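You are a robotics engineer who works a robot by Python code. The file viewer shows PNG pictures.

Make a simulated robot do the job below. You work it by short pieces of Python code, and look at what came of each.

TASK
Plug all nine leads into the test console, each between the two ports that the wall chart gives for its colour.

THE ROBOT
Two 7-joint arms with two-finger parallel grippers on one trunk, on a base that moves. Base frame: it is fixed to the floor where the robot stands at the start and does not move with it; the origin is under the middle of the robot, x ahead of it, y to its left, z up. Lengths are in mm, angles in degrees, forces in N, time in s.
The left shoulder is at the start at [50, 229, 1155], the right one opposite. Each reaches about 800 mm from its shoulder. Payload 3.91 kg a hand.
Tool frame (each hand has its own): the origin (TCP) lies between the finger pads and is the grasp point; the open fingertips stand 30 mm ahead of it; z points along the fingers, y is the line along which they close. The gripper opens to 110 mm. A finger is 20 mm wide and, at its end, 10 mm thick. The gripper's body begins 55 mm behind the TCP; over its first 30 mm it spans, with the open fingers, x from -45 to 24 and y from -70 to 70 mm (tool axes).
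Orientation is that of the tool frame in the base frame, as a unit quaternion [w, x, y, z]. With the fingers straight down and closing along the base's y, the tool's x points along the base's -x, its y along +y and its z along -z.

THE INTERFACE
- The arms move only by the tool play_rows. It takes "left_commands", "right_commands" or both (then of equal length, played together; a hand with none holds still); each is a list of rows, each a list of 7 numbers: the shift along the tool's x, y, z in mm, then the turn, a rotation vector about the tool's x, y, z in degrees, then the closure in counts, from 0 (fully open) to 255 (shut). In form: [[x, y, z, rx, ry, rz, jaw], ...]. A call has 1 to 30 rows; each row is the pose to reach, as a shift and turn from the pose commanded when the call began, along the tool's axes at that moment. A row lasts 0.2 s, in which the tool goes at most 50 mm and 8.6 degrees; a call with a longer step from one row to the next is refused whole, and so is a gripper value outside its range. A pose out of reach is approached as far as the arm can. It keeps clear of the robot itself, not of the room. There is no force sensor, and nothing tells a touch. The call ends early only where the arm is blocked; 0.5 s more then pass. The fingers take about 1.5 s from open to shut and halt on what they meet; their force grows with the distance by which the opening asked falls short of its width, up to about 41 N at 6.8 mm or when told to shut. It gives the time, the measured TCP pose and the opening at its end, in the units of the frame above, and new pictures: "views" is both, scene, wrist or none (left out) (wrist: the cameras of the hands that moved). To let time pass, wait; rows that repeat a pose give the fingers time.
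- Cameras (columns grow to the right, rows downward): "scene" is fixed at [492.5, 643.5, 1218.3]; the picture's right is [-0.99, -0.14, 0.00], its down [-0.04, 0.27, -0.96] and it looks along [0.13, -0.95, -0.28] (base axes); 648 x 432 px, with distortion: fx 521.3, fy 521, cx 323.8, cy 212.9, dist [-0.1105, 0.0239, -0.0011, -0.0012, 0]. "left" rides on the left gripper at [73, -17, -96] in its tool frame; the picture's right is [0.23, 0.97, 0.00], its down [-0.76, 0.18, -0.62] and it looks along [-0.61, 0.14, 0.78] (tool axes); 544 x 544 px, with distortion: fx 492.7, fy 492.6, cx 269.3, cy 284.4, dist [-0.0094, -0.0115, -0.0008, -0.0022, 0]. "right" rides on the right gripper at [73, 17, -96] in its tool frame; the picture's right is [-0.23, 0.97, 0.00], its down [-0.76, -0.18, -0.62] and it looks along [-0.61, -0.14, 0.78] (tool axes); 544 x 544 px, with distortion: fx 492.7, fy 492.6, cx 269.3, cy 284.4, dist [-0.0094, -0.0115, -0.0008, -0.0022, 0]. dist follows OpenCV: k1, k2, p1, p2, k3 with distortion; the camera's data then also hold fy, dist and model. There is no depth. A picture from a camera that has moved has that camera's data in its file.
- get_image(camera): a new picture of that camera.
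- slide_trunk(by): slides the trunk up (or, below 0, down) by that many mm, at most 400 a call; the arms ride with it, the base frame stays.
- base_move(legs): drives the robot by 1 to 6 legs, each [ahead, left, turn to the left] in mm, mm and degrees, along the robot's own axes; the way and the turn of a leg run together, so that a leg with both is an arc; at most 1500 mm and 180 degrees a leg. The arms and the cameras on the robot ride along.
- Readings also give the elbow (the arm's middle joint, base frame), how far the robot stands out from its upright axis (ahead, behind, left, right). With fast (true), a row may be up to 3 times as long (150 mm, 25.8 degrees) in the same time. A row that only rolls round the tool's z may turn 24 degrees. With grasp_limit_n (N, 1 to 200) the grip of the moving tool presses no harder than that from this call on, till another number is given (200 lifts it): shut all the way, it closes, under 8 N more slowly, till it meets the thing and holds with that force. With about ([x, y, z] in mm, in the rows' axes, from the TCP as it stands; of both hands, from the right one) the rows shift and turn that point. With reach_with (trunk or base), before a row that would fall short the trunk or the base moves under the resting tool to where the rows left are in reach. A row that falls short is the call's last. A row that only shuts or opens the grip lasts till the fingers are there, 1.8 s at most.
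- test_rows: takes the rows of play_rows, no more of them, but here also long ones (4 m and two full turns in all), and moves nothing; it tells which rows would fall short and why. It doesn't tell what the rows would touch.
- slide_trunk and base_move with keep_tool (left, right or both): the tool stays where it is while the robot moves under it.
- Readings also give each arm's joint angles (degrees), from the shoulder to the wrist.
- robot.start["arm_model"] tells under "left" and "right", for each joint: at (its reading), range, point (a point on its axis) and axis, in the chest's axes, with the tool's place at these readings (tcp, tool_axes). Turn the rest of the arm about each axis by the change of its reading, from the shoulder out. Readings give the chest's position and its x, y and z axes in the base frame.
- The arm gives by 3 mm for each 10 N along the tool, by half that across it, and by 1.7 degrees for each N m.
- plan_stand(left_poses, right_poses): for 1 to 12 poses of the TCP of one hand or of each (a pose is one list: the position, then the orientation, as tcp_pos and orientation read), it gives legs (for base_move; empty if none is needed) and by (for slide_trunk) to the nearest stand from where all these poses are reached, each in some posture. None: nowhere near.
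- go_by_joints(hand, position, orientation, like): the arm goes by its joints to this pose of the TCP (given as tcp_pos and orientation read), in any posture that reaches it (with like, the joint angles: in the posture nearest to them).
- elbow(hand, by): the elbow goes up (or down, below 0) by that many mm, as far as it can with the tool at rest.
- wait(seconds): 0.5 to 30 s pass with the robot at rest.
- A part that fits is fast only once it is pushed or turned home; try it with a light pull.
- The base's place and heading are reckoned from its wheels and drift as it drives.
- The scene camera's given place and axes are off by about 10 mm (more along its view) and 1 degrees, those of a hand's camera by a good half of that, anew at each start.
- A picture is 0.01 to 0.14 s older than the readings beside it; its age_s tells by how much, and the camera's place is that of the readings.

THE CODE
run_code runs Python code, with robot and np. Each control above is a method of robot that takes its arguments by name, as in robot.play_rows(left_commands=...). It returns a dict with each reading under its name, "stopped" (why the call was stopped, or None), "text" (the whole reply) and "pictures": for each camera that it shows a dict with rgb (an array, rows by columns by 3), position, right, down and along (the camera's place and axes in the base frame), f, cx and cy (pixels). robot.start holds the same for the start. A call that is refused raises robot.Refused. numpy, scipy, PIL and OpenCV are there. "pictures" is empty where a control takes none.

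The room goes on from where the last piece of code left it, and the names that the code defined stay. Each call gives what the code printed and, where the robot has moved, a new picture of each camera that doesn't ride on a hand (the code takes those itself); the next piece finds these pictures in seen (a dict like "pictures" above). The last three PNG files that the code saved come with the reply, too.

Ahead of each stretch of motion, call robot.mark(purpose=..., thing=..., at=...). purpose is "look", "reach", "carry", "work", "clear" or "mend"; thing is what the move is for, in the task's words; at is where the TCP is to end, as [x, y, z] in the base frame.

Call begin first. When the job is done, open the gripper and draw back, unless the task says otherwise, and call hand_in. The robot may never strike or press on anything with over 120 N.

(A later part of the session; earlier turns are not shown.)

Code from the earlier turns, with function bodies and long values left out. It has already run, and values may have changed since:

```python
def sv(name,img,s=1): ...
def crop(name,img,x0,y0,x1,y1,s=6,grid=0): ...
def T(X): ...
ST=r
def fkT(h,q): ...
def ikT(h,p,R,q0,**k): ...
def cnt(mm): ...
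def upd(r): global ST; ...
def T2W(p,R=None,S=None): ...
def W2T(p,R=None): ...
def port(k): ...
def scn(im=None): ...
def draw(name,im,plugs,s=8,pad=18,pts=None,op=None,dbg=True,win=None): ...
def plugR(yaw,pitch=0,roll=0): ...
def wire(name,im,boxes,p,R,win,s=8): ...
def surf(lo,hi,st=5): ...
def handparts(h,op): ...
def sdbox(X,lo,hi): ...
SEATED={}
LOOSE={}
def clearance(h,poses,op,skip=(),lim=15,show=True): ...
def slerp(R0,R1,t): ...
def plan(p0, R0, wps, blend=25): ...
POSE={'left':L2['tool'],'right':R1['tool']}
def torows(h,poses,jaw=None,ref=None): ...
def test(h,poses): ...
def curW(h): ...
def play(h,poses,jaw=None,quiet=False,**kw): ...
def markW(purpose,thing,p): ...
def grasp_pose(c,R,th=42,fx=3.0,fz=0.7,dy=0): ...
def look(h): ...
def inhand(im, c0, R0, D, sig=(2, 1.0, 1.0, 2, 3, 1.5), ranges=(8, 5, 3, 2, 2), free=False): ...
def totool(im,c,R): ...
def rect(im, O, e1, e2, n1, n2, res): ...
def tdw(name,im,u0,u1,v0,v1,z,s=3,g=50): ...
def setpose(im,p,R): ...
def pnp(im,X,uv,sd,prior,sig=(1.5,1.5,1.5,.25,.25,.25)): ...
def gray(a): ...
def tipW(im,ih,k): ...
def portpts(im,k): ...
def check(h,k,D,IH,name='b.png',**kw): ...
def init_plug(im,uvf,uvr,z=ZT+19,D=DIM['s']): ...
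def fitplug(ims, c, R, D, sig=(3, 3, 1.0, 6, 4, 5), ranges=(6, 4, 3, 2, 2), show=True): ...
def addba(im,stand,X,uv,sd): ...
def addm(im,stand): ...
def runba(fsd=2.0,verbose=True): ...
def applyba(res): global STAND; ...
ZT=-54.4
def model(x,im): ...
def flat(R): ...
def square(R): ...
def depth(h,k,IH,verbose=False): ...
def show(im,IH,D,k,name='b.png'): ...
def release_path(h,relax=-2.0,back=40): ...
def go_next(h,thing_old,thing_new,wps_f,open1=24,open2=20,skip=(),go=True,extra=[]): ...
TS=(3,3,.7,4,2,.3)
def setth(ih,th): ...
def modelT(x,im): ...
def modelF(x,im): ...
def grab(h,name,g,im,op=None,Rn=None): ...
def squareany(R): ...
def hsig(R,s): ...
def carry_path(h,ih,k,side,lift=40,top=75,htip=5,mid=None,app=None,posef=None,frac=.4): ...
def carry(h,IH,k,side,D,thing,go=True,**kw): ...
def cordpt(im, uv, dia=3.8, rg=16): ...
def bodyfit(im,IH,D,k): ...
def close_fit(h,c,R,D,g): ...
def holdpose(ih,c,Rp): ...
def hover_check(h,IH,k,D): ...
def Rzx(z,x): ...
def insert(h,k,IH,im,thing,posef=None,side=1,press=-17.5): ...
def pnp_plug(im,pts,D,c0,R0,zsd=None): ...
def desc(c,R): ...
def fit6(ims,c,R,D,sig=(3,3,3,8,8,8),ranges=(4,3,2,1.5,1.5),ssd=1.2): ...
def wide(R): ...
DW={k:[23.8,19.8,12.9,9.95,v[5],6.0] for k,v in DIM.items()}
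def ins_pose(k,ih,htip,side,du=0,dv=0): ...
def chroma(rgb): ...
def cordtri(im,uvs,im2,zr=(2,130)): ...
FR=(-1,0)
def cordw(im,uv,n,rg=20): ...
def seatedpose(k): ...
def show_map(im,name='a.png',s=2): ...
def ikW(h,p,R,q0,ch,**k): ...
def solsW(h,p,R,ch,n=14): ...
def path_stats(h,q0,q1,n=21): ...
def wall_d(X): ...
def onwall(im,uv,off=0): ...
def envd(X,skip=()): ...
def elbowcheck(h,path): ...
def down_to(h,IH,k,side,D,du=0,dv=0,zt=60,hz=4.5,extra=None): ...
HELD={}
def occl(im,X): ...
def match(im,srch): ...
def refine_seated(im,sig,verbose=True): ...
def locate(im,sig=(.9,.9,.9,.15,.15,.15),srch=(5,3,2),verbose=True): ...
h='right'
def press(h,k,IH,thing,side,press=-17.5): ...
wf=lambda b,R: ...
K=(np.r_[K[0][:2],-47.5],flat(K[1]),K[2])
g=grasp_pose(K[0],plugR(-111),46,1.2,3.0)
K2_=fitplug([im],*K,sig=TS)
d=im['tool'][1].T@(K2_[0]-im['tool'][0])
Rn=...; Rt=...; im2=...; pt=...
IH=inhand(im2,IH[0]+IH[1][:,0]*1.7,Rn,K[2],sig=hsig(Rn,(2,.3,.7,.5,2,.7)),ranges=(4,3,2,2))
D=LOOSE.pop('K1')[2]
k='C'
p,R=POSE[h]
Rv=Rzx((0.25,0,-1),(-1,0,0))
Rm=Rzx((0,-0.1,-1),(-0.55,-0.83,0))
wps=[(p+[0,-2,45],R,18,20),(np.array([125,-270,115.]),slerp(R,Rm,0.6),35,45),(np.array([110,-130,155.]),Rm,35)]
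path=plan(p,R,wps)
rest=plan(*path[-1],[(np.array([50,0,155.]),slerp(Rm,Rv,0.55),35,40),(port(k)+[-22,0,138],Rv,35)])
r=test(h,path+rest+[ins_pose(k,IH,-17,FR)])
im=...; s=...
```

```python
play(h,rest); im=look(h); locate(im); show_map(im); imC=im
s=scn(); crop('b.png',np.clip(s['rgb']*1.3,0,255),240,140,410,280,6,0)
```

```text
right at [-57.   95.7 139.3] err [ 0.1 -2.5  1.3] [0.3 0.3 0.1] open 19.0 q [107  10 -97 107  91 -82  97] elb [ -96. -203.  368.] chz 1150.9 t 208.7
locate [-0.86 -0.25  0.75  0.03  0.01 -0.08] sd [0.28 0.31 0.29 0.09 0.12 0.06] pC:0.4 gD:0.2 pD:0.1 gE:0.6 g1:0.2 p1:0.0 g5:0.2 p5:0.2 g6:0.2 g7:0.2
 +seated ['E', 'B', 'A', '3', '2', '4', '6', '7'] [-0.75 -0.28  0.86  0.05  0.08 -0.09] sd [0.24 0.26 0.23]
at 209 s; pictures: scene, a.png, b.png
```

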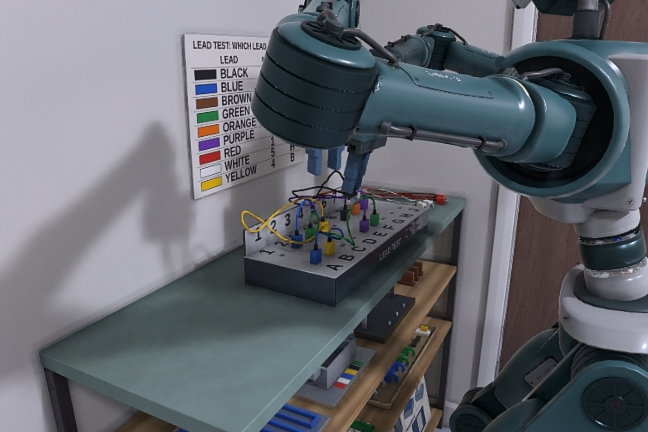

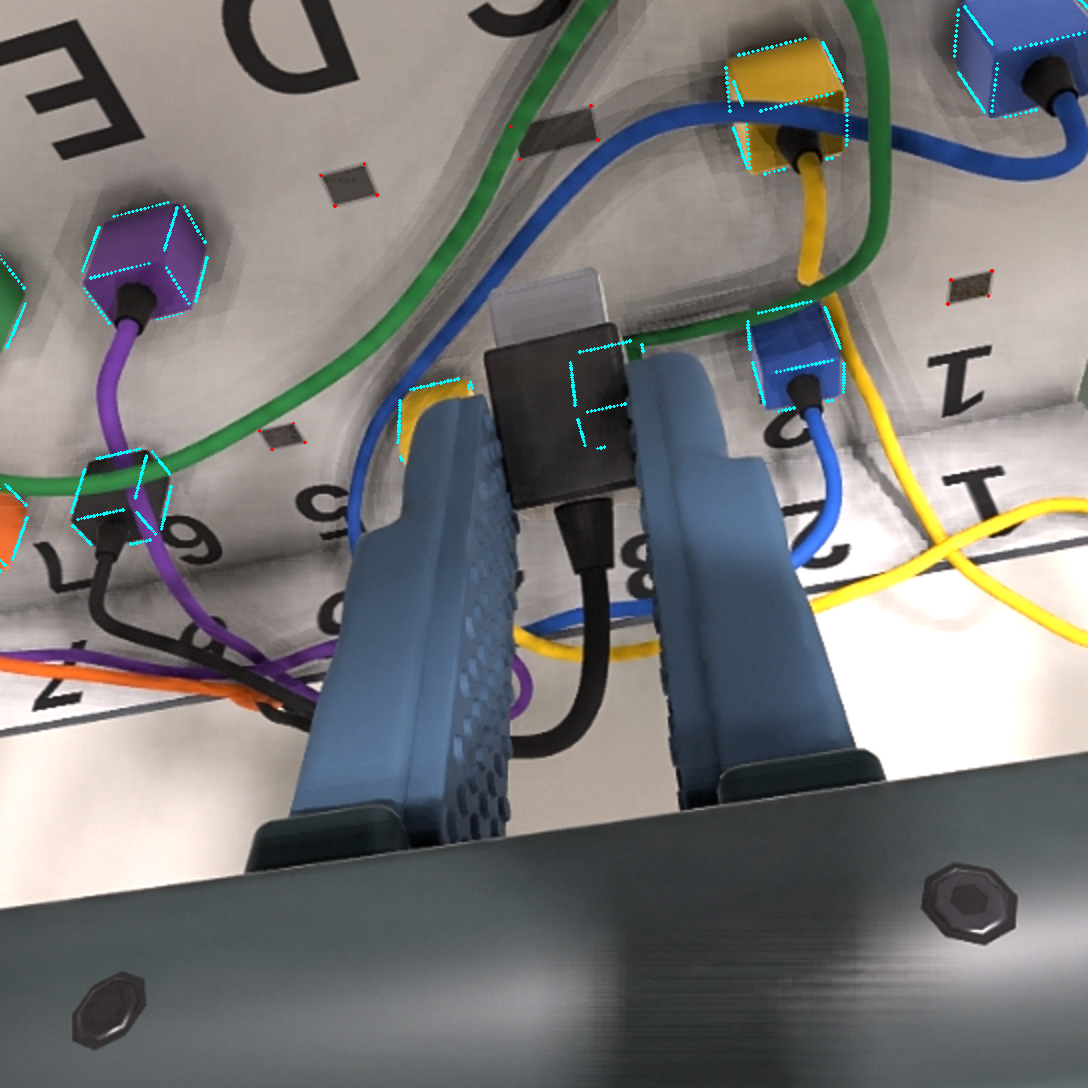

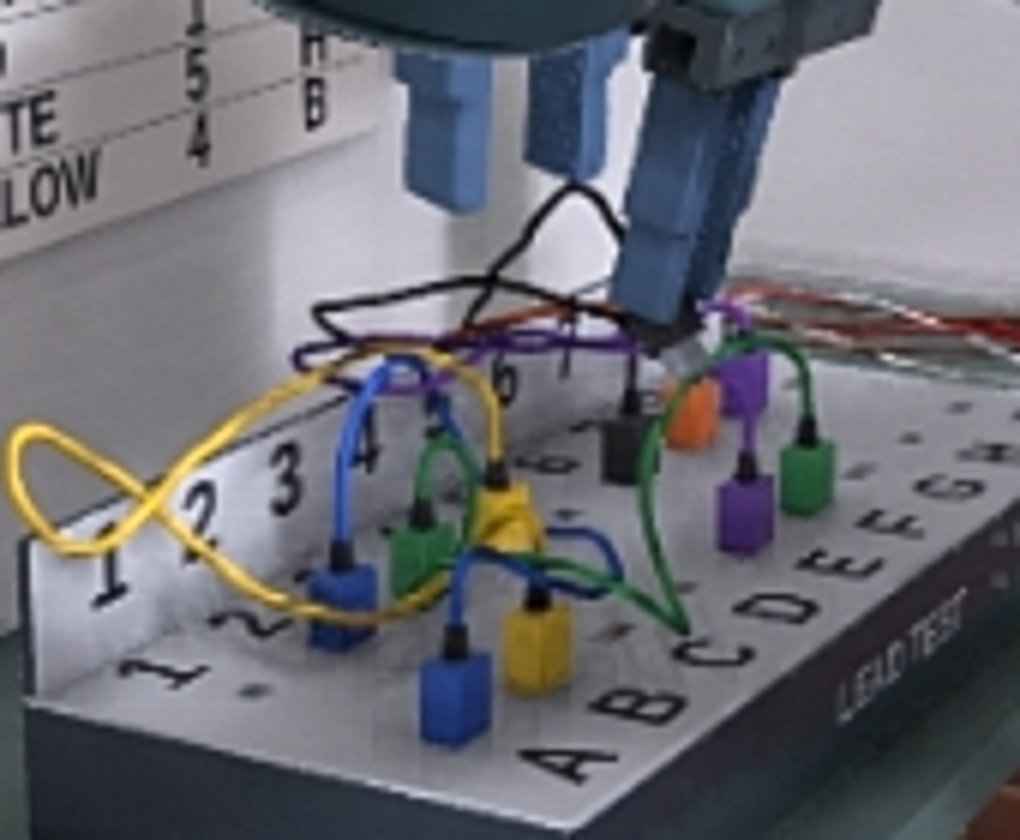

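```python
G=[(595,5),(560,55),(525,115),(490,180),(450,250),(400,315),(340,370),(260,420),(180,460)]
B=[(1060,165),(960,160),(880,135),(800,117),(720,112),(650,130),(600,160),(550,210),(500,275),(450,335),(400,395),(365,460)]
G2=[(860,10),(878,80),(880,180),(860,260),(800,300),(700,330)]
for nm,L in (('green',G),('blue',B),('green2',G2)):
    print(nm)
    for uv in L:
        try: print(uv, np.round(cordpt(im,np.array(uv)/2),1))
        except Exception as e: print(uv,e)
```

```text
green
(595, 5) slice indices must be integers or None or have an __index__ method
(560, 55) slice indices must be integers or None or have an __index__ method
(525, 115) slice indices must be integers or None or have an __index__ method
(490, 180) slice indices must be integers or None or have an __index__ method
(450, 250) slice indices must be integers or None or have an __index__ method
(400, 315) slice indices must be integers or None or have an __index__ method
(340, 370) slice indices must be integers or None or have an __index__ method
(260, 420) slice indices must be integers or None or have an __index__ method
(180, 460) slice indices must be integers or None or have an __index__ method
blue
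(1060, 165) slice indices must be integers or None or have an __index__ method
(960, 160) slice indices must be integers or None or have an __index__ method
(880, 135) slice indices must be integers or None or have an __index__ method
(800, 117) slice indices must be integers or None or have an __index__ method
(720, 112) slice indices must be integers or None or have an __index__ method
(650, 130) slice indices must be integers or None or have an __index__ method
(600, 160) slice indices must be integers or None or have an __index__ method
(550, 210) slice indices must be integers or None or have an __index__ method
(500, 275) slice indices must be integers or None or have an __index__ method
(450, 335) slice indices must be integers or None or have an __index__ method
(400, 395) slice indices must be integers or None or have an __index__ method
(365, 460) slice indices must be integers or None or have an __index__ method
green2
(860, 10) slice indices must be integers or None or have an __index__ method
(878, 80) slice indices must be integers or None or have an __index__ method
(880, 180) slice indices must be integers or None or have an __index__ method
(860, 260) slice indices must be integers or None or have an __index__ method
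(800, 300) slice indices must be integers or None or have an __index__ method
(700, 330) slice indices must be integers or None or have an __index__ method
at 209 s; pictures: none, as the robot has not moved
```

```python
for nm,L in (('green',G[1:]),('blue',B),('green2',G2[1:])):
    print(nm); cordtri(im,[(u//2,v//2) for u,v in L],s,zr=(1,80))
```

```text
green
(280, 27) by width [-45. 103. -15.] | cands [([-59.0, 104.0, 16.0], np.float64(0.06)), ([-57.0, 104.0, 11.0], np.float64(0.06))]
(262, 57) by width [-36.  92. -11.] | cands [([-46.0, 93.0, 9.0], np.float64(0.06)), ([-51.0, 94.0, 19.0], np.float64(0.05))]
(245, 90) by width [-21.  80. -11.] | cands [([-32.0, 82.0, 8.0], np.float64(0.07)), ([-43.0, 85.0, 26.0], np.float64(0.04))]
(225, 125) by width [-14.  67.   2.] | cands [([-33.0, 73.0, 33.0], np.float64(0.03))]
(200, 157) by width [-11.  54.  19.] | cands [([-26.0, 60.0, 41.0], np.float64(0.09)), ([-33.0, 63.0, 50.0], np.float64(0.04))]
(170, 185) by width [-3. 35. 23.] | cands [([-23.0, 46.0, 50.0], np.float64(0.09))]
(130, 210) by width [ 4. 11. 27.] | cands [([-8.0, 20.0, 43.0], np.float64(0.07)), ([-12.0, 22.0, 47.0], np.float64(0.07))]
(90, 230) by width [ 2. -7. 39.] | cands [([3.0, -8.0, 38.0], np.float64(0.07)), ([7.0, -11.0, 33.0], np.float64(0.07))]
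blue
(530, 82) by width [-15. 202.  25.] | cands [([-34.0, 189.0, 52.0], np.float64(0.16))]
(480, 80) by width [-29. 177.  36.] | cands [([-26.0, 178.0, 32.0], np.float64(0.19)), ([-35.0, 173.0, 46.0], np.float64(0.11))]
(440, 67) by width [-30. 164.  23.] | cands [([-43.0, 159.0, 44.0], np.float64(0.09))]
(400, 58) by width [-50. 144.  44.] | cands [([-44.0, 147.0, 32.0], np.float64(0.18)), ([-53.0, 143.0, 48.0], np.float64(0.13))]
(360, 56) by width [-38. 134.  13.] | cands [([-51.0, 131.0, 37.0], np.float64(0.13)), ([-44.0, 132.0, 25.0], np.float64(0.12))]
(325, 65) by width [-31. 119.  -1.] | cands [([-47.0, 118.0, 30.0], np.float64(0.13)), ([-41.0, 119.0, 19.0], np.float64(0.06))]
(300, 80) by width [-22. 107.  -7.] | cands [([-41.0, 107.0, 26.0], np.float64(0.15)), ([-35.0, 107.0, 15.0], np.float64(0.07))]
(275, 105) by width [-10.  92. -11.] | cands [([-32.0, 95.0, 25.0], np.float64(0.14)), ([-23.0, 94.0, 10.0], np.float64(0.13))]
(250, 137) by width [  6.  74. -12.] | cands [([-5.0, 77.0, 4.0], np.float64(0.2)), ([-19.0, 80.0, 24.0], np.float64(0.12))]
(225, 167) by width [ 29.  53. -22.] | cands [([-1.0, 63.0, 18.0], np.float64(0.12))]
(200, 197) by width [ 66.  23. -45.] | cands []
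(182, 230) by width [ 86.   3. -37.] | cands []
green2
(439, 40) by width [-42. 164.  23.] | cands [([-71.0, 149.0, 75.0], np.float64(0.08)), ([-53.0, 158.0, 43.0], np.float64(0.05))]
(440, 90) by width [-15. 167.  17.] | cands []
(430, 130) by width [ 32. 172. -17.] | cands [([-9.0, 158.0, 35.0], np.float64(0.1))]
(400, 150) by width [ 40. 155. -17.] | cands [([1.0, 146.0, 31.0], np.float64(0.15)), ([-7.0, 144.0, 41.0], np.float64(0.07))]
(350, 165) by width [ 60. 127. -36.] | cands [([11.0, 123.0, 22.0], np.float64(0.1)), ([4.0, 122.0, 31.0], np.float64(0.06))]
at 209 s; pictures: none, as the robot has not moved
```

```python
POSE[h]=im['tool']; f=lambda du,dv,z: ins_pose(k,IH,z,FR,du,dv)
wps=[(*f(-26,11,58),25,20),(*f(-26,12,14),14,5),(*f(-15,12,8),10,5),(*f(8,9,7),12,5),(*f(7,0,6),8,4),(*f(0,0,4.5),8)]
path=plan(*POSE[h],wps);clearance(h,path+[f(0,0,-10)],19);r=test(h,path+[f(0,0,-17)]);elbowcheck(h,path); print(len(path))
if 'every row' in r['text']:
    play(h,path); im,ih=hover_check(h,IH,k,D); HELD[h]=(IH,D)
```

```text
clear {'tips-console': (6.5, 12), 'tips-sB': (10.3, 8)}
test: every row is in reach
model elbow: wall 292 minz 353 end [ -93. -121.  353.] [ 107.   -6. -121.  119.   51.  -85.  135.]
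12
right at [-60.4  99.1  48.2] err [-1.4  0.7 -0.6] [-0.1 -0.3 -0.1] open 19.0 q [ 106   -7 -121  118   51  -85  135] elb [ -93. -117.  353.] chz 1150.4 t 211.5
locate [-0.25  0.09 -0.42  0.1   0.07  0.04] sd [0.23 0.12 0.14 0.08 0.09 0.07] gB:0.2 gC:0.2 gD:0.3 pD:0.7 g1:0.5 p1:0.3 g5:0.4 p5:0.2 g6:0.5
 +seated ['E', 'B', '3', '2', '4', '6'] [-0.11  0.12 -0.57  0.06  0.12  0.06] sd [0.2  0.11 0.12]
inhand corr [ 0.16  0.18 -0.74  0.06 -1.06  0.52] sd [0.15 0.15 0.52 0.48 0.74 0.45] rms 0.44 | centre [-0.2 -0.1 33.3] tip [16.24 -0.2  47.92] theta 48.4
tip [-0.4   0.98  3.62] refit [-0.07  0.61  3.46]
at 212 s; pictures: scene, b.png, a.png
```

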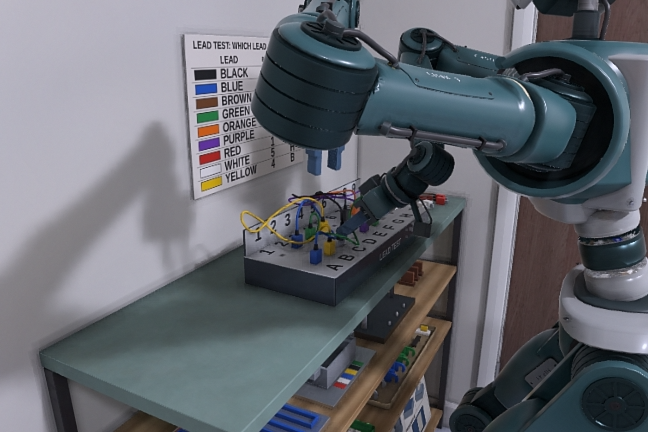

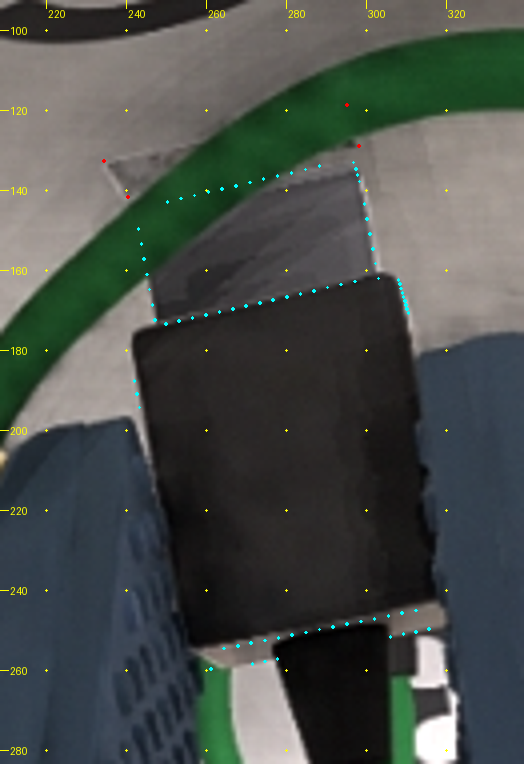

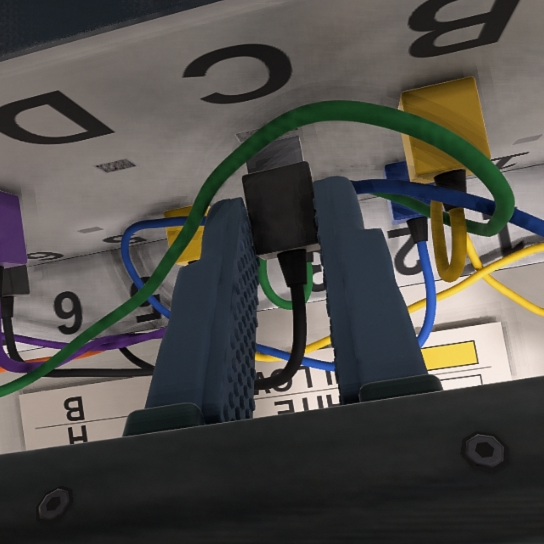

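```python
IH=((IH[0]+ih[0])/2,slerp(IH[1],ih[1],0.4)); HELD[h]=(IH,D)
ok,im=insert(h,k,IH,im,'black lead',side=FR); show(im,IH,D,k); sv('a.png',im['rgb'],1.3)
```

```text
tip [-0.54  0.13 -3.58] cmd [-0. -0. -5.] nfeat 8 open 19.0
  tip [-0.64  0.23 -9.91] cmd [ -0.   -0.  -17.5] nfeat 6 open 19.0
  tip [-0.63  0.2  -9.91] cmd [-0.   -0.   -7.91] nfeat 5 open 19.0
HOLDS
at 214 s; pictures: scene, b.png, a.png
```

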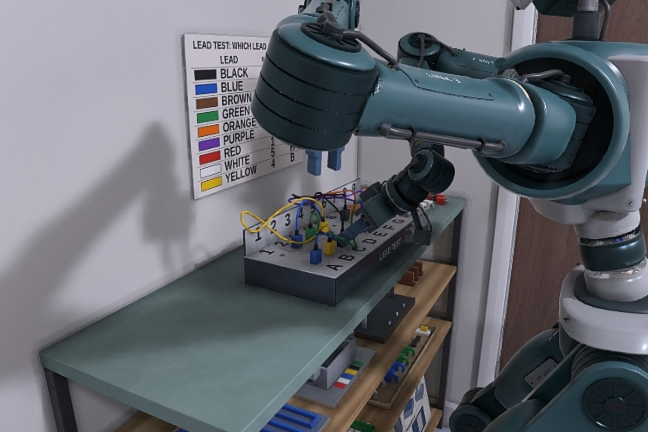

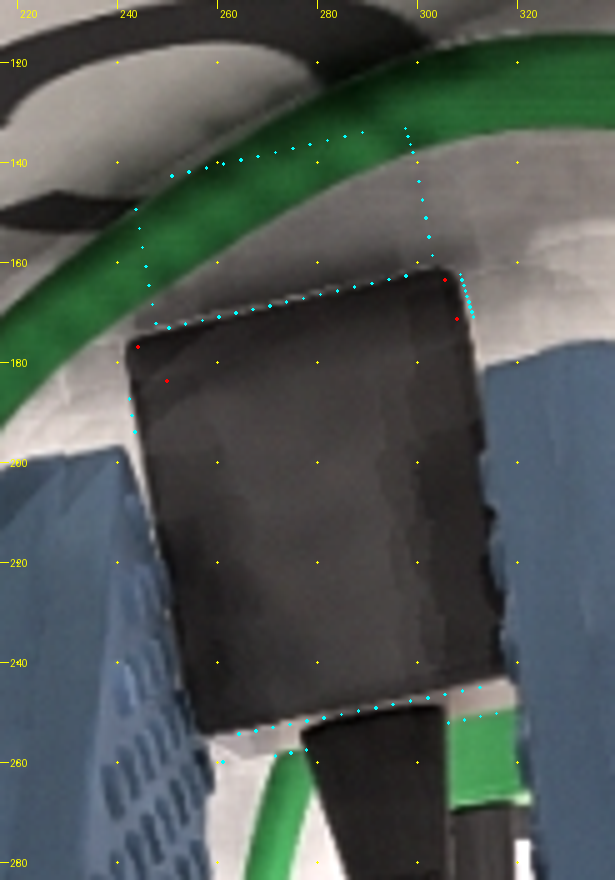

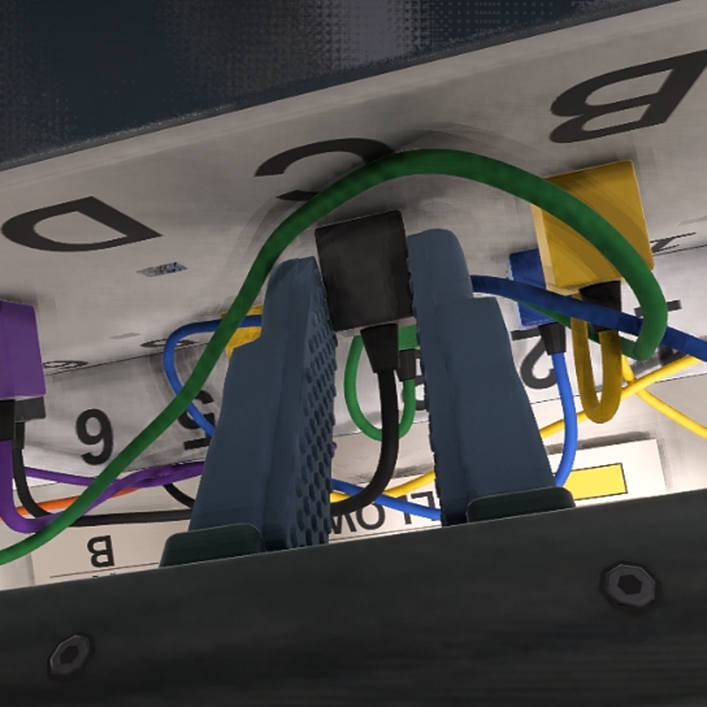

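```python
SEATED['C']='black'; HELD[h]=None
Rv=Rzx((-0.25,-0.2,-1),(-0.82,-0.57,0))
wf=lambda b,R:[(np.array([-85,30,140.]),slerp(R,Rv,0.3),40,50),(np.array([-20,-200,140.]),slerp(R,Rv,0.8),45,50),(np.array([35,-290,115.]),Rv,35)]
ok=go_next(h,'black lead','orange lead',wf,open1=27,open2=30,skip=('C',))
R8=look(h); sv('a.png',np.clip(R8['rgb']*1.4,0,255),1.6); tdw('b.png',R8,-60,250,-450,-130,ZT+3,s=3)
```

```text
clear {'tips-sB': (14.8, 0)}
test: every row is in reach
right at [  35.1 -291.2  116.3] err [ 0.1 -1.2  1.3] [ 0.  -0.2  0.1] open 29.8 q [ 111   48 -119   85  103  -97   -4] elb [-184. -392.  349.] chz 1153.9 t 218.5
at 218 s; pictures: scene, a.png, b.png
```

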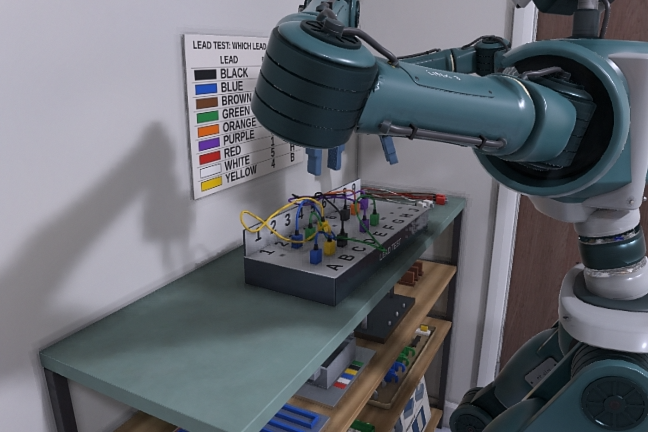

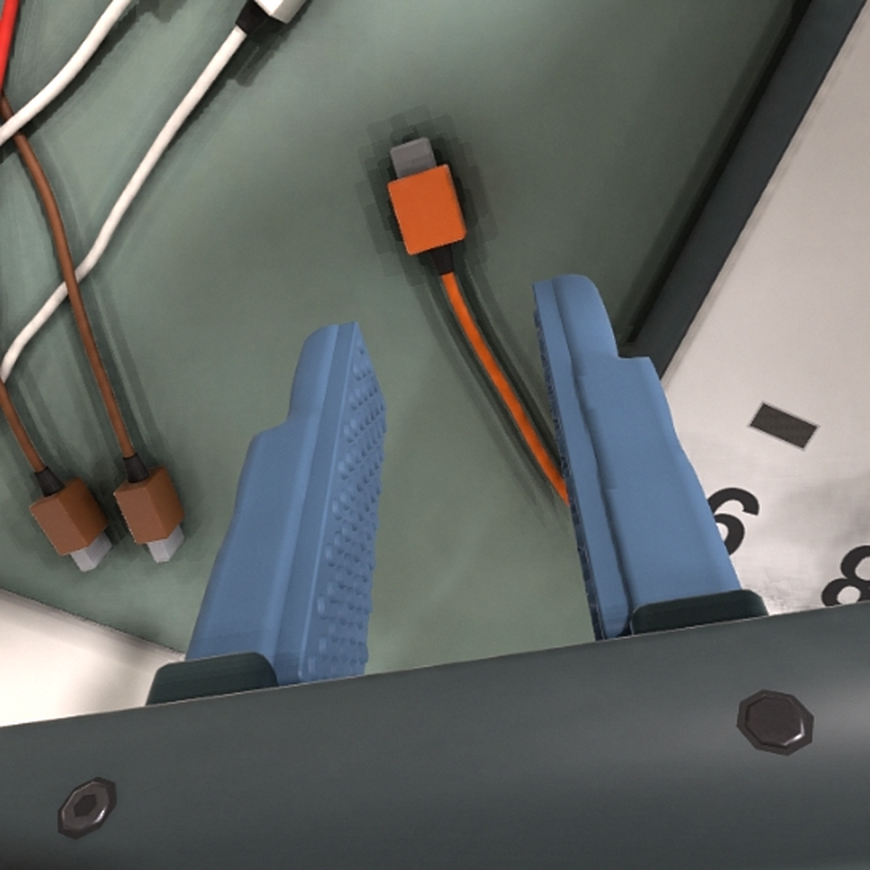

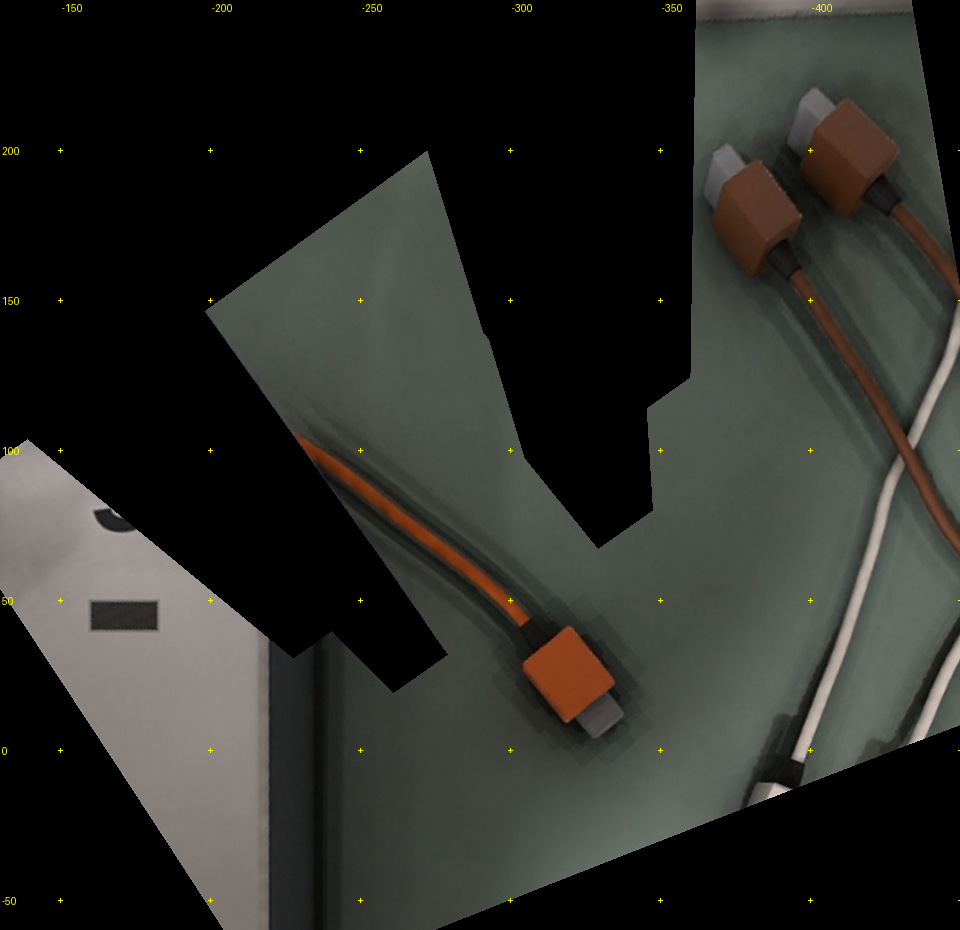

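```python
O=fitplug([R8],np.array([25,-319,-47.8]),plugR(-141),DW['m'],sig=TS); draw('b.png',R8,[O]); LOOSE['O2']=O
for th in (45,49,52):
    for yw in (-141,-150,-157,-163):
        g=grasp_pose(np.r_[O[0][:2],-47.5],plugR(yw),th,1.2,3.0); print(th,yw,end=' '); clearance(h,[g],32,skip=('O2',))
```

```text
plug [  24.37 -319.07  -47.31] yaw -141.4 nose-down -0.4 y-axis tilt -0.1 sd [0.1  0.09 0.62 0.43 0.79 0.29] rms 0.20
45 -141 clear {'body-console': (-2.1, 0), 'body-plate': (-0.9, 0), 'wrist-plate': (2.7, 0), 'tips-table': (2.8, 0)}
45 -150 clear {'body-plate': (-1.5, 0), 'body-console': (2.3, 0), 'tips-table': (2.8, 0), 'wrist-plate': (5.8, 0)}
45 -157 clear {'body-plate': (1.1, 0), 'tips-table': (2.8, 0), 'body-console': (6.6, 0)}
45 -163 clear {'tips-table': (2.8, 0), 'body-plate': (10.0, 0), 'body-console': (12.2, 0)}
49 -141 clear {'body-plate': (-1.5, 0), 'wrist-plate': (-0.8, 0), 'body-console': (3.2, 0), 'tips-table': (3.3, 0)}
49 -150 clear {'body-plate': (-1.5, 0), 'tips-table': (3.3, 0), 'body-console': (5.0, 0), 'wrist-plate': (6.4, 0)}
49 -157 clear {'body-plate': (0.8, 0), 'tips-table': (3.3, 0), 'body-console': (9.5, 0)}
49 -163 clear {'tips-table': (3.3, 0), 'body-plate': (9.7, 0), 'body-console': (14.6, 0)}
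52 -141 clear {'body-plate': (-1.2, 0), 'wrist-plate': (0.1, 0), 'tips-table': (3.7, 0), 'body-console': (6.8, 0)}
52 -150 clear {'body-plate': (-1.5, 0), 'tips-table': (3.7, 0), 'body-console': (8.6, 0), 'wrist-plate': (9.5, 0)}
52 -157 clear {'body-plate': (0.4, 0), 'tips-table': (3.7, 0), 'body-console': (12.2, 0)}
52 -163 clear {'tips-table': (3.7, 0), 'body-plate': (9.6, 0)}
at 218 s; pictures: b.png
```

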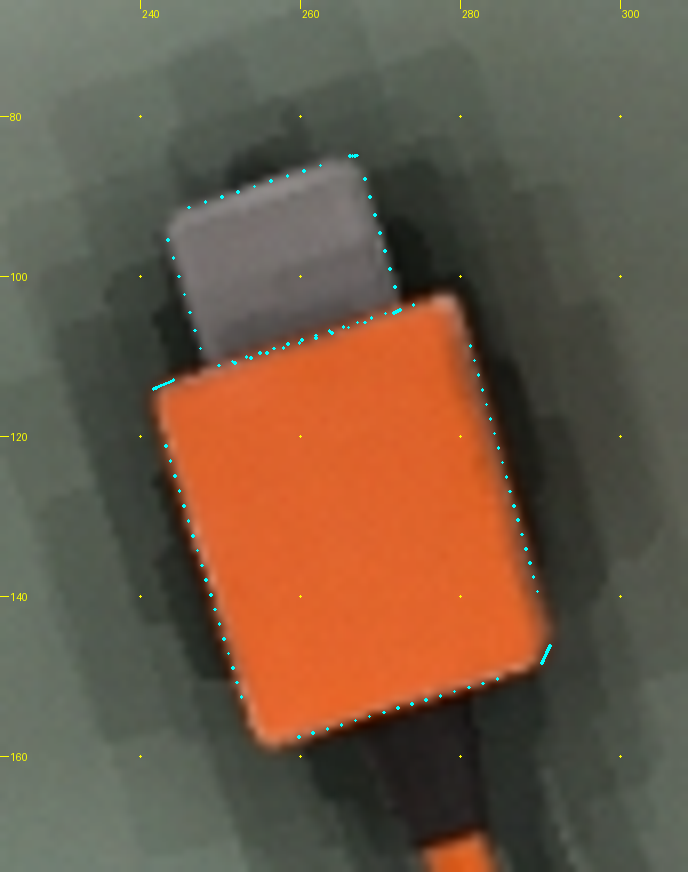

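```python
g=grasp_pose(np.r_[O[0][:2],-47.5],plugR(-160.5),46,3.0,3.0); POSE[h]=curW(h); markW('reach','orange lead',g[0])
path=plan(*POSE[h],[(g[0]+[0,-8,75],slerp(POSE[h][1],g[1],0.8),25,15),(g[0]+[0,0,38],g[1],20)]); clearance(h,path+[g],33,skip=('O2',)); r=test(h,path+[g])
play(h,path,cnt(33)); im=look(h); O=fitplug([im],*O,sig=TS); draw('b.png',im,[O],pad=50)
```

```text
clear {'tips-table': (3.0, 5), 'body-plate': (6.2, 5), 'body-console': (11.1, 5)}
test: every row is in reach
right at [  41.  -311.3   14.5] err [-0.2  1.8 -0.6] [ 0.   0.2 -0.2] open 32.7 q [  90   29 -125   46  110 -110   -8] elb [-110. -307.  263.] chz 1151.8 t 220.0
plug [  23.6  -319.3   -47.23] yaw -140.9 nose-down -0.8 y-axis tilt -0.1 sd [0.12 0.12 0.53 0.36 0.93 0.3 ] rms 0.29
at 220 s; pictures: scene, b.png
```

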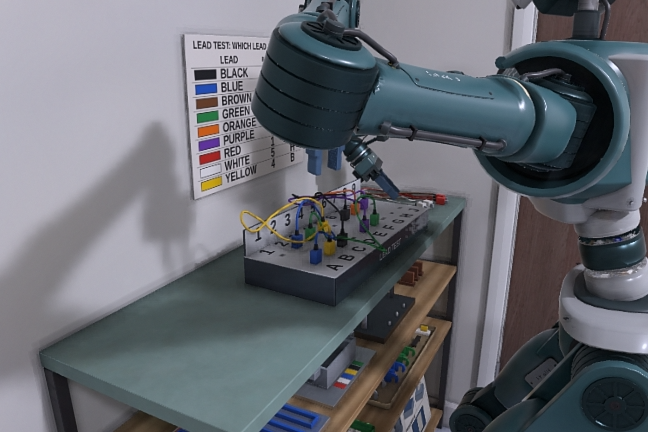

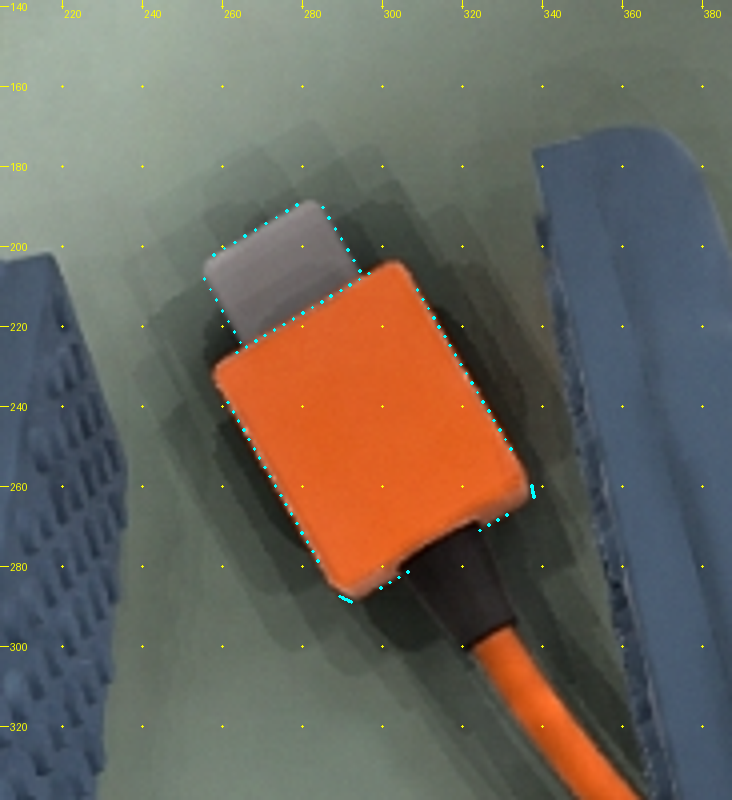

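```python
cO=np.r_[O[0][:2],-47.5]; LOOSE['O2']=(cO,plugR(-160.5),O[2]); g=grasp_pose(cO,plugR(-160.5),46,3.0,3.0,dy=-0.7)
im2,IH=grab(h,'O2',g,im)
```

```text
clear {'tips-table': (3.0, 3), 'body-plate': (5.3, 3), 'body-console': (10.7, 3)}
right at [  39.3 -312.9  -23.6] err [-0.9 -0.2 -0.7] [-0.1  0.2  0.1] open 18.7 q [  85   27 -124   41  109 -107  -10] elb [-107. -294.  239.] chz 1151.8 t 221.7
nominal [-4.24  0.05 30.07]
inhand corr [ 2.24  0.1   0.29  0.07 -0.17  0.3 ] sd [0.39 0.17 1.   0.49 2.13 0.48] rms 0.20 | centre [-2.43 -0.05 31.43] tip [13.44 -0.16 46.66] theta 46.2
at 222 s; pictures: scene, b.png
```

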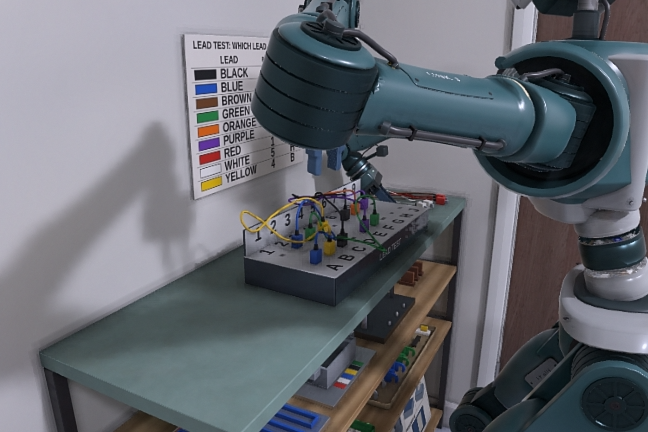

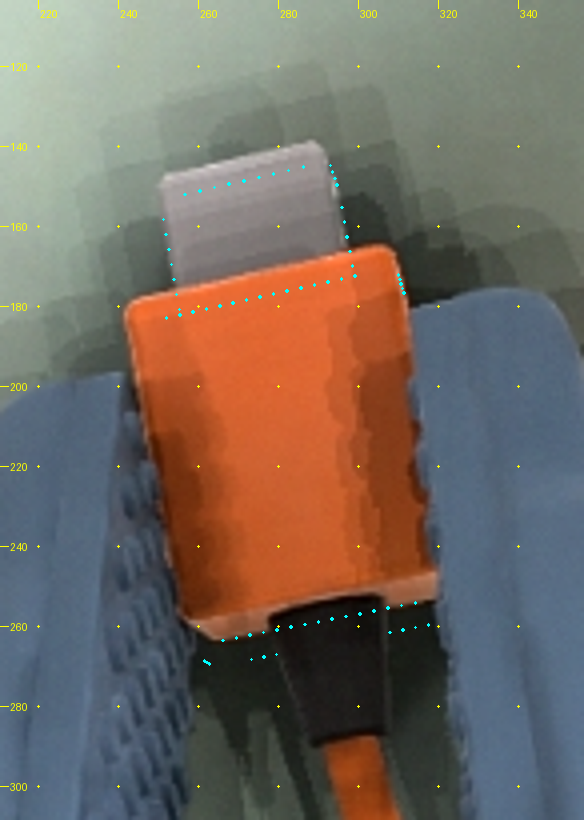

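```python
pt,Rt=im2['tool']; Rn=squareany(g[1].T@plugR(-160.5)); D=O[2]
IH=inhand(im2,IH[0]+IH[1][:,0]*1.7,Rn,D,sig=hsig(Rn,(2,.3,.7,.5,2,.7)),ranges=(4,3,2,2)); draw('b.png',im2,[(pt+Rt@IH[0],Rt@IH[1],D)],pad=40)
LOOSE.pop('O2'); POSE[h]=curW(h); k='J'; p,R=POSE[h]; Rv=Rzx((0.25,0,-1),(-1,0,0))
wps=[(p+[0,-2,45],R,18,20),(np.array([15,-265,125.]),slerp(R,Rv,0.45),35,45),(port(k)+[-12,0,132],Rv,30)]
path=plan(p,R,wps); clearance(h,path,19); r=test(h,path+[ins_pose(k,IH,-17,FR)]); elbowcheck(h,path+plan(*path[-1],[(*ins_pose(k,IH,-17,FR),40)]))
if 'every row' in r['text']:
    markW('carry','orange lead, to port J',ins_pose(k,IH,4,FR)[0]); play(h,path); im=look(h); locate(im); show_map(im)
```

```text
inhand corr [ 0.16  0.01 -0.11  0.02 -0.32  0.36] sd [0.12 0.12 0.38 0.46 0.51 0.4 ] rms 0.33 | centre [-1.16 -0.07 32.79] tip [14.75 -0.21 47.98] theta 46.3
clear {'body-plate': (5.4, 0)}
test: every row is in reach
model elbow: wall 23 minz 207 end [-315. -465.  207.] [ 43.  74. -73. 140.  16. -66.  80.]
right at [ -46.8 -195.9  132.8] err [0.3 0.6 0.8] [ 0.2 -0.2 -0.2] open 18.8 q [ 122   65 -118  129   89  -76   62] elb [-260. -443.  345.] chz 1150.2 t 224.2
locate [ 0.12  0.15 -0.16  0.01 -0.01  0.02] sd [0.39 0.33 0.55 0.13 0.14 0.12] pH:0.1 pJ:0.1 g7:0.3
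 +seated ['8', '7'] [ 0.36  0.32 -0.4  -0.07  0.06  0.07] sd [0.34 0.32 0.46]
at 224 s; pictures: scene, b.png, a.png
```

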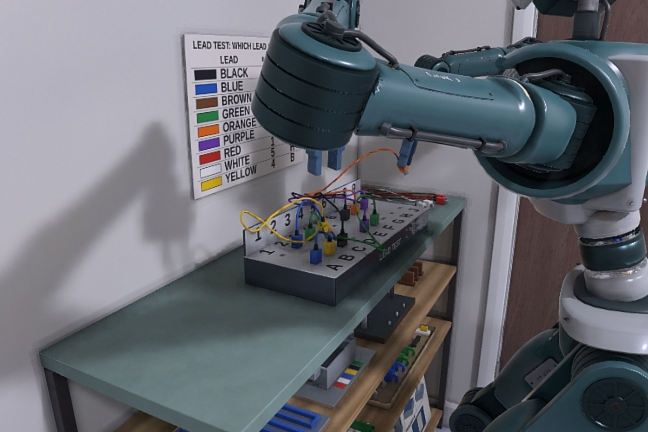

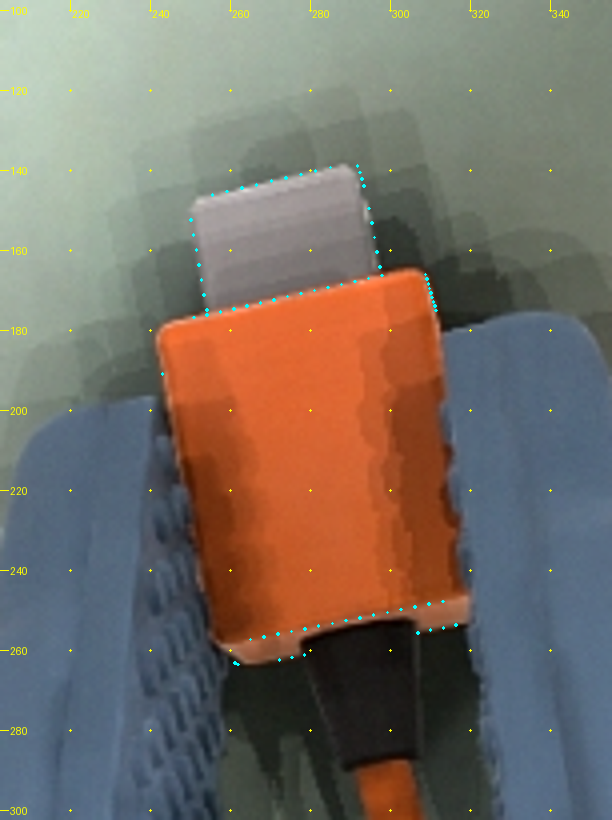

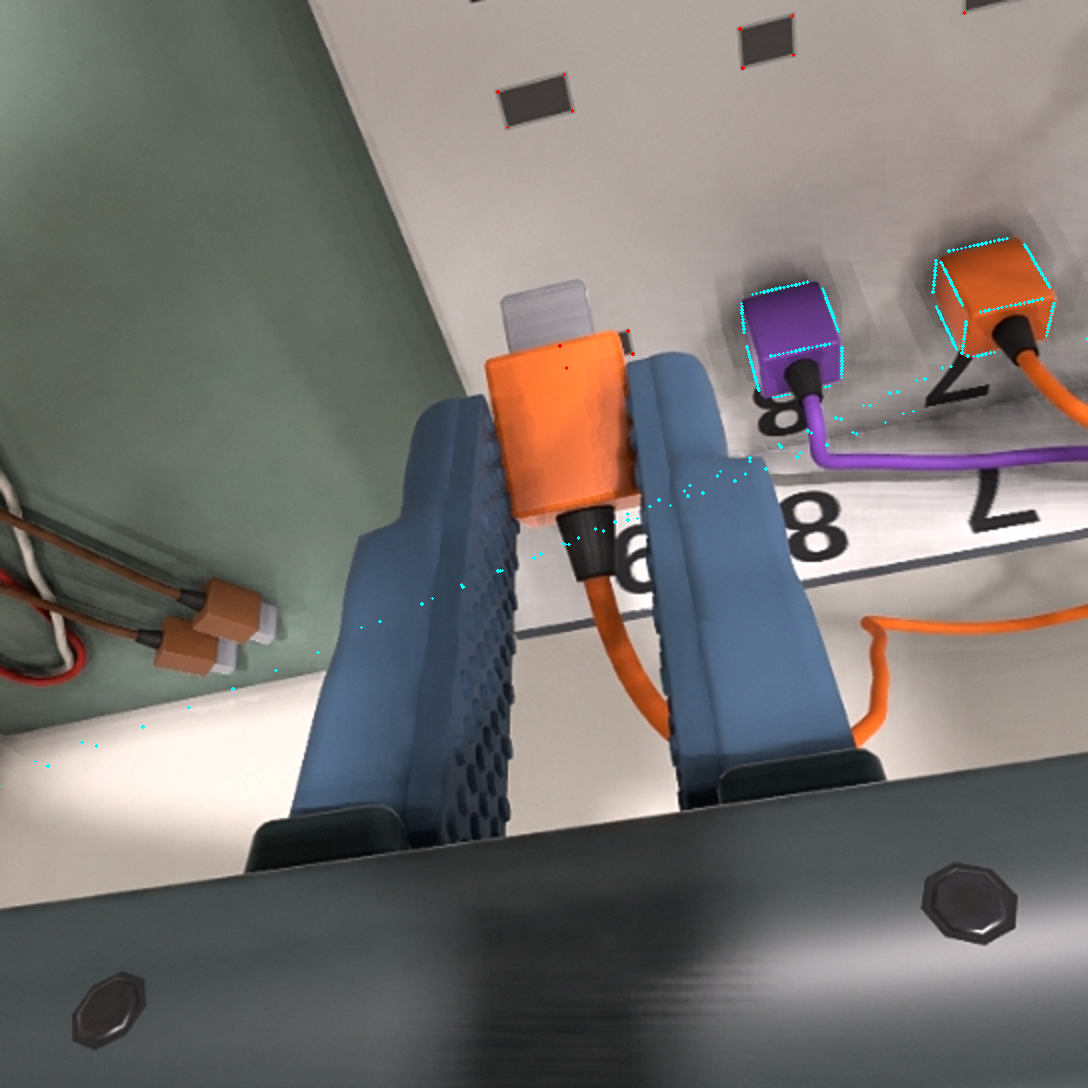

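```python
POSE[h]=im['tool']; im,ih=down_to(h,IH,k,FR,D); HELD[h]=(IH,D)
print('elbow wall',wall_d(T2W(T(ST['right_elbow']))[None])-73)
```

```text
clear {'tips-console': (5.7, 8)}
test: right hand would fall short: row 4, 5, 6, 7, 8, 9 (row 4: joint 4 at its end (1 is at the shoulder); short by 16.0 mm and 9.0 degrees; another posture of the arm reaches the last pose; with reach_with the robot looks for a place from which the rows are in reach)
model elbow: wall 21 minz 131 end [-344. -444.  131.] [ 11.  63. -29. 140.  24. -75.  58.]
elbow wall [36.1]
at 224 s; pictures: scene
```

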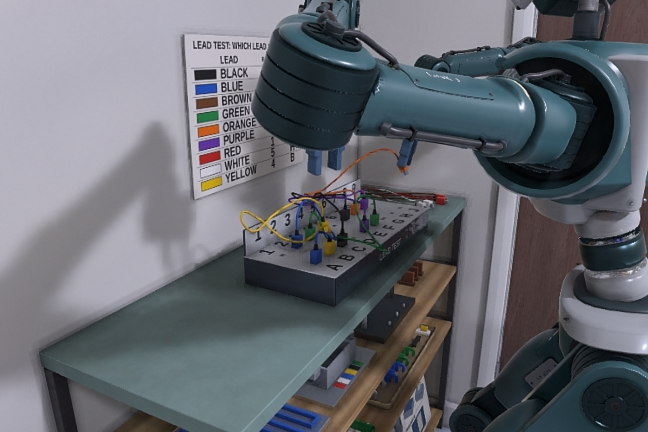

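```python
print([j['range'] for j in robot.start['arm_model']['right']['joints']] if 'joints' in robot.start['arm_model']['right'] else robot.start['arm_model']['right'].keys())
f=lambda du,dv,z: ins_pose(k,IH,z,FR,du,dv)
for zt in (60,25):
  path=plan(*POSE[h],[(*f(0,0,zt),25,25),(*f(0,0,4.5),10)])+[f(0,0,-17)]
  for dz in (0,40,70,100):
    q=np.array(ST['right_joint angles']);Q=[];E=[];er=[]
    for pp in path: q,e=ikT(h,*W2T(pp[0]-[0,0,dz],pp[1]),q);Q.append(q.copy());E.append(T2W(fkT(h,q)[2][3])+[0,0,dz]);er.append(np.max(np.abs(e)))
    Q=np.array(Q);E=np.array(E);print(zt,dz,'q4max %.0f'%Q[:,3].max(),Q[-1].round(),'wall %.0f'%(wall_d(E)-73).min(),E[-1].round(),'err %.2f'%max(er))
print(ST['chest position'])
```

```text
dict_keys(['at', 'range', 'point', 'axis', 'slides', 'tcp', 'tool_axes'])
60 0 q4max 140 [  6.  62. -30. 140.  17. -72.  60.] wall 21 [-357. -443.  126.] err 37.02
60 40 q4max 142 [  3.  64. -37. 139.   7. -68.  67.] wall 22 [-366. -446.  170.] err 27.75
60 70 q4max 141 [ 13.  67. -53. 135.   1. -64.  76.] wall 22 [-348. -451.  215.] err 21.95
60 100 q4max 140 [  80.   62. -134.  130.   -7.  -64.  113.] wall 24 [-235. -438.  334.] err 0.05
25 0 q4max 140 [ 10.  65. -35. 140.  17. -71.  64.] wall 22 [-350. -449.  140.] err 29.22
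25 40 q4max 142 [ 19.  70. -55. 139.   6. -67.  77.] wall 22 [-340. -458.  204.] err 19.45
25 70 q4max 140 [  85.   65. -134.  135.   -2.  -64.  109.] wall 24 [-246. -446.  320.] err 0.07
25 100 q4max 137 [  80.   62. -133.  130.   -7.  -64.  112.] wall 28 [-236. -439.  333.] err 0.07
[184.0, -167.3, 1150.2]
at 224 s; pictures: none, as the robot has not moved
```

```python
r=upd(robot.slide_trunk(by=110,keep_tool='right')); print(r['text'][:300]); print(ST['chest position'],ST['right_joint angles'])
im=look(h); locate(im); POSE[h]=im['tool']; print(POSE[h][0], 'elbow',T2W(T(ST['right_elbow'])), wall_d(T2W(T(ST['right_elbow']))[None])-73)
path=plan(*POSE[h],[(*f(0,0,25),25,20),(*f(0,0,4.5),8)]); clearance(h,path,19); r=test(h,path+[f(0,0,-17)]); elbowcheck(h,path)
```

```text
time_s: 226.5
left_tcp_pos: [585.1, -95.5, 1198.4]
left_orientation: [0.051, 0.354, 0.932, -0.051]
left_opening: 27.8
left_joint angles: [106.9, 63.8, -81.1, 128.5, 107.8, -96.1, 48.1]
left_elbow: [556.7, 219.2, 1311.1]
right_tcp_pos: [452.6, -551.6, 1006.5]
right_orientation: [0.122, 0.193, 0.973, 
[184.8, -165.7, 1261.0] [109.2, 61.9, -127.1, 127.5, 70.4, -63.0, 69.7]
locate [ 0.47 -0.79  0.47 -0.02 -0.05 -0.05] sd [0.4  0.33 0.55 0.13 0.14 0.12] pH:0.1 pJ:0.1 g7:0.5
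 +seated ['8', '7'] [ 0.64 -0.68  0.38 -0.08  0.02 -0.02] sd [0.34 0.32 0.46]
[ -45.6  -196.28  131.67] elbow [-234.6  -438.8   430.18] [40.2]
clear {}
test: every row is in reach
model elbow: wall 31 minz 350 end [-242. -441.  350.] [  81.   63. -133.  132.   -5.  -64.  111.]
at 226 s; pictures: scene
```

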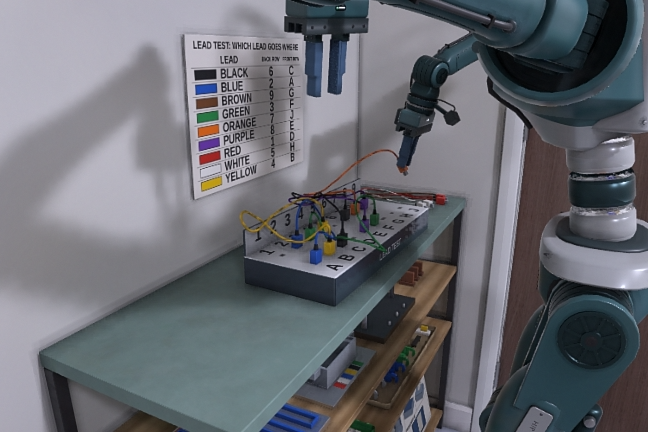

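```python
markW('carry','orange lead, to port J',f(0,0,4)[0]); play(h,path); im,ih=hover_check(h,IH,k,D)
```

```text
right at [ -62.  -196.    48.3] err [-2.4  0.6 -0. ] [-0.  -0.2  0.1] open 18.8 q [  73   66 -124  132   -6  -64  106] elb [-256. -447.  335.] chz 1261.2 t 228.2
locate [-0.17 -1.02 -0.22 -0.03  0.08  0.05] sd [0.42 0.15 0.23 0.13 0.14 0.13] gH:0.9 pH:0.3 gJ:0.5 pJ:0.6
 +seated ['8', '7'] [ 0.07 -0.92 -0.26 -0.14  0.26 -0.02] sd [0.38 0.15 0.22]
inhand corr [ 0.13  0.17 -0.88  0.06  0.11  0.31] sd [0.14 0.13 0.48 0.48 0.63 0.42] rms 0.45 | centre [-1.67 -0.24 33.52] tip [14.21 -0.5  48.74] theta 46.2
tip [-1.    0.08  4.15] refit [-0.08 -0.21  4.02]
at 228 s; pictures: scene, b.png, a.png
```

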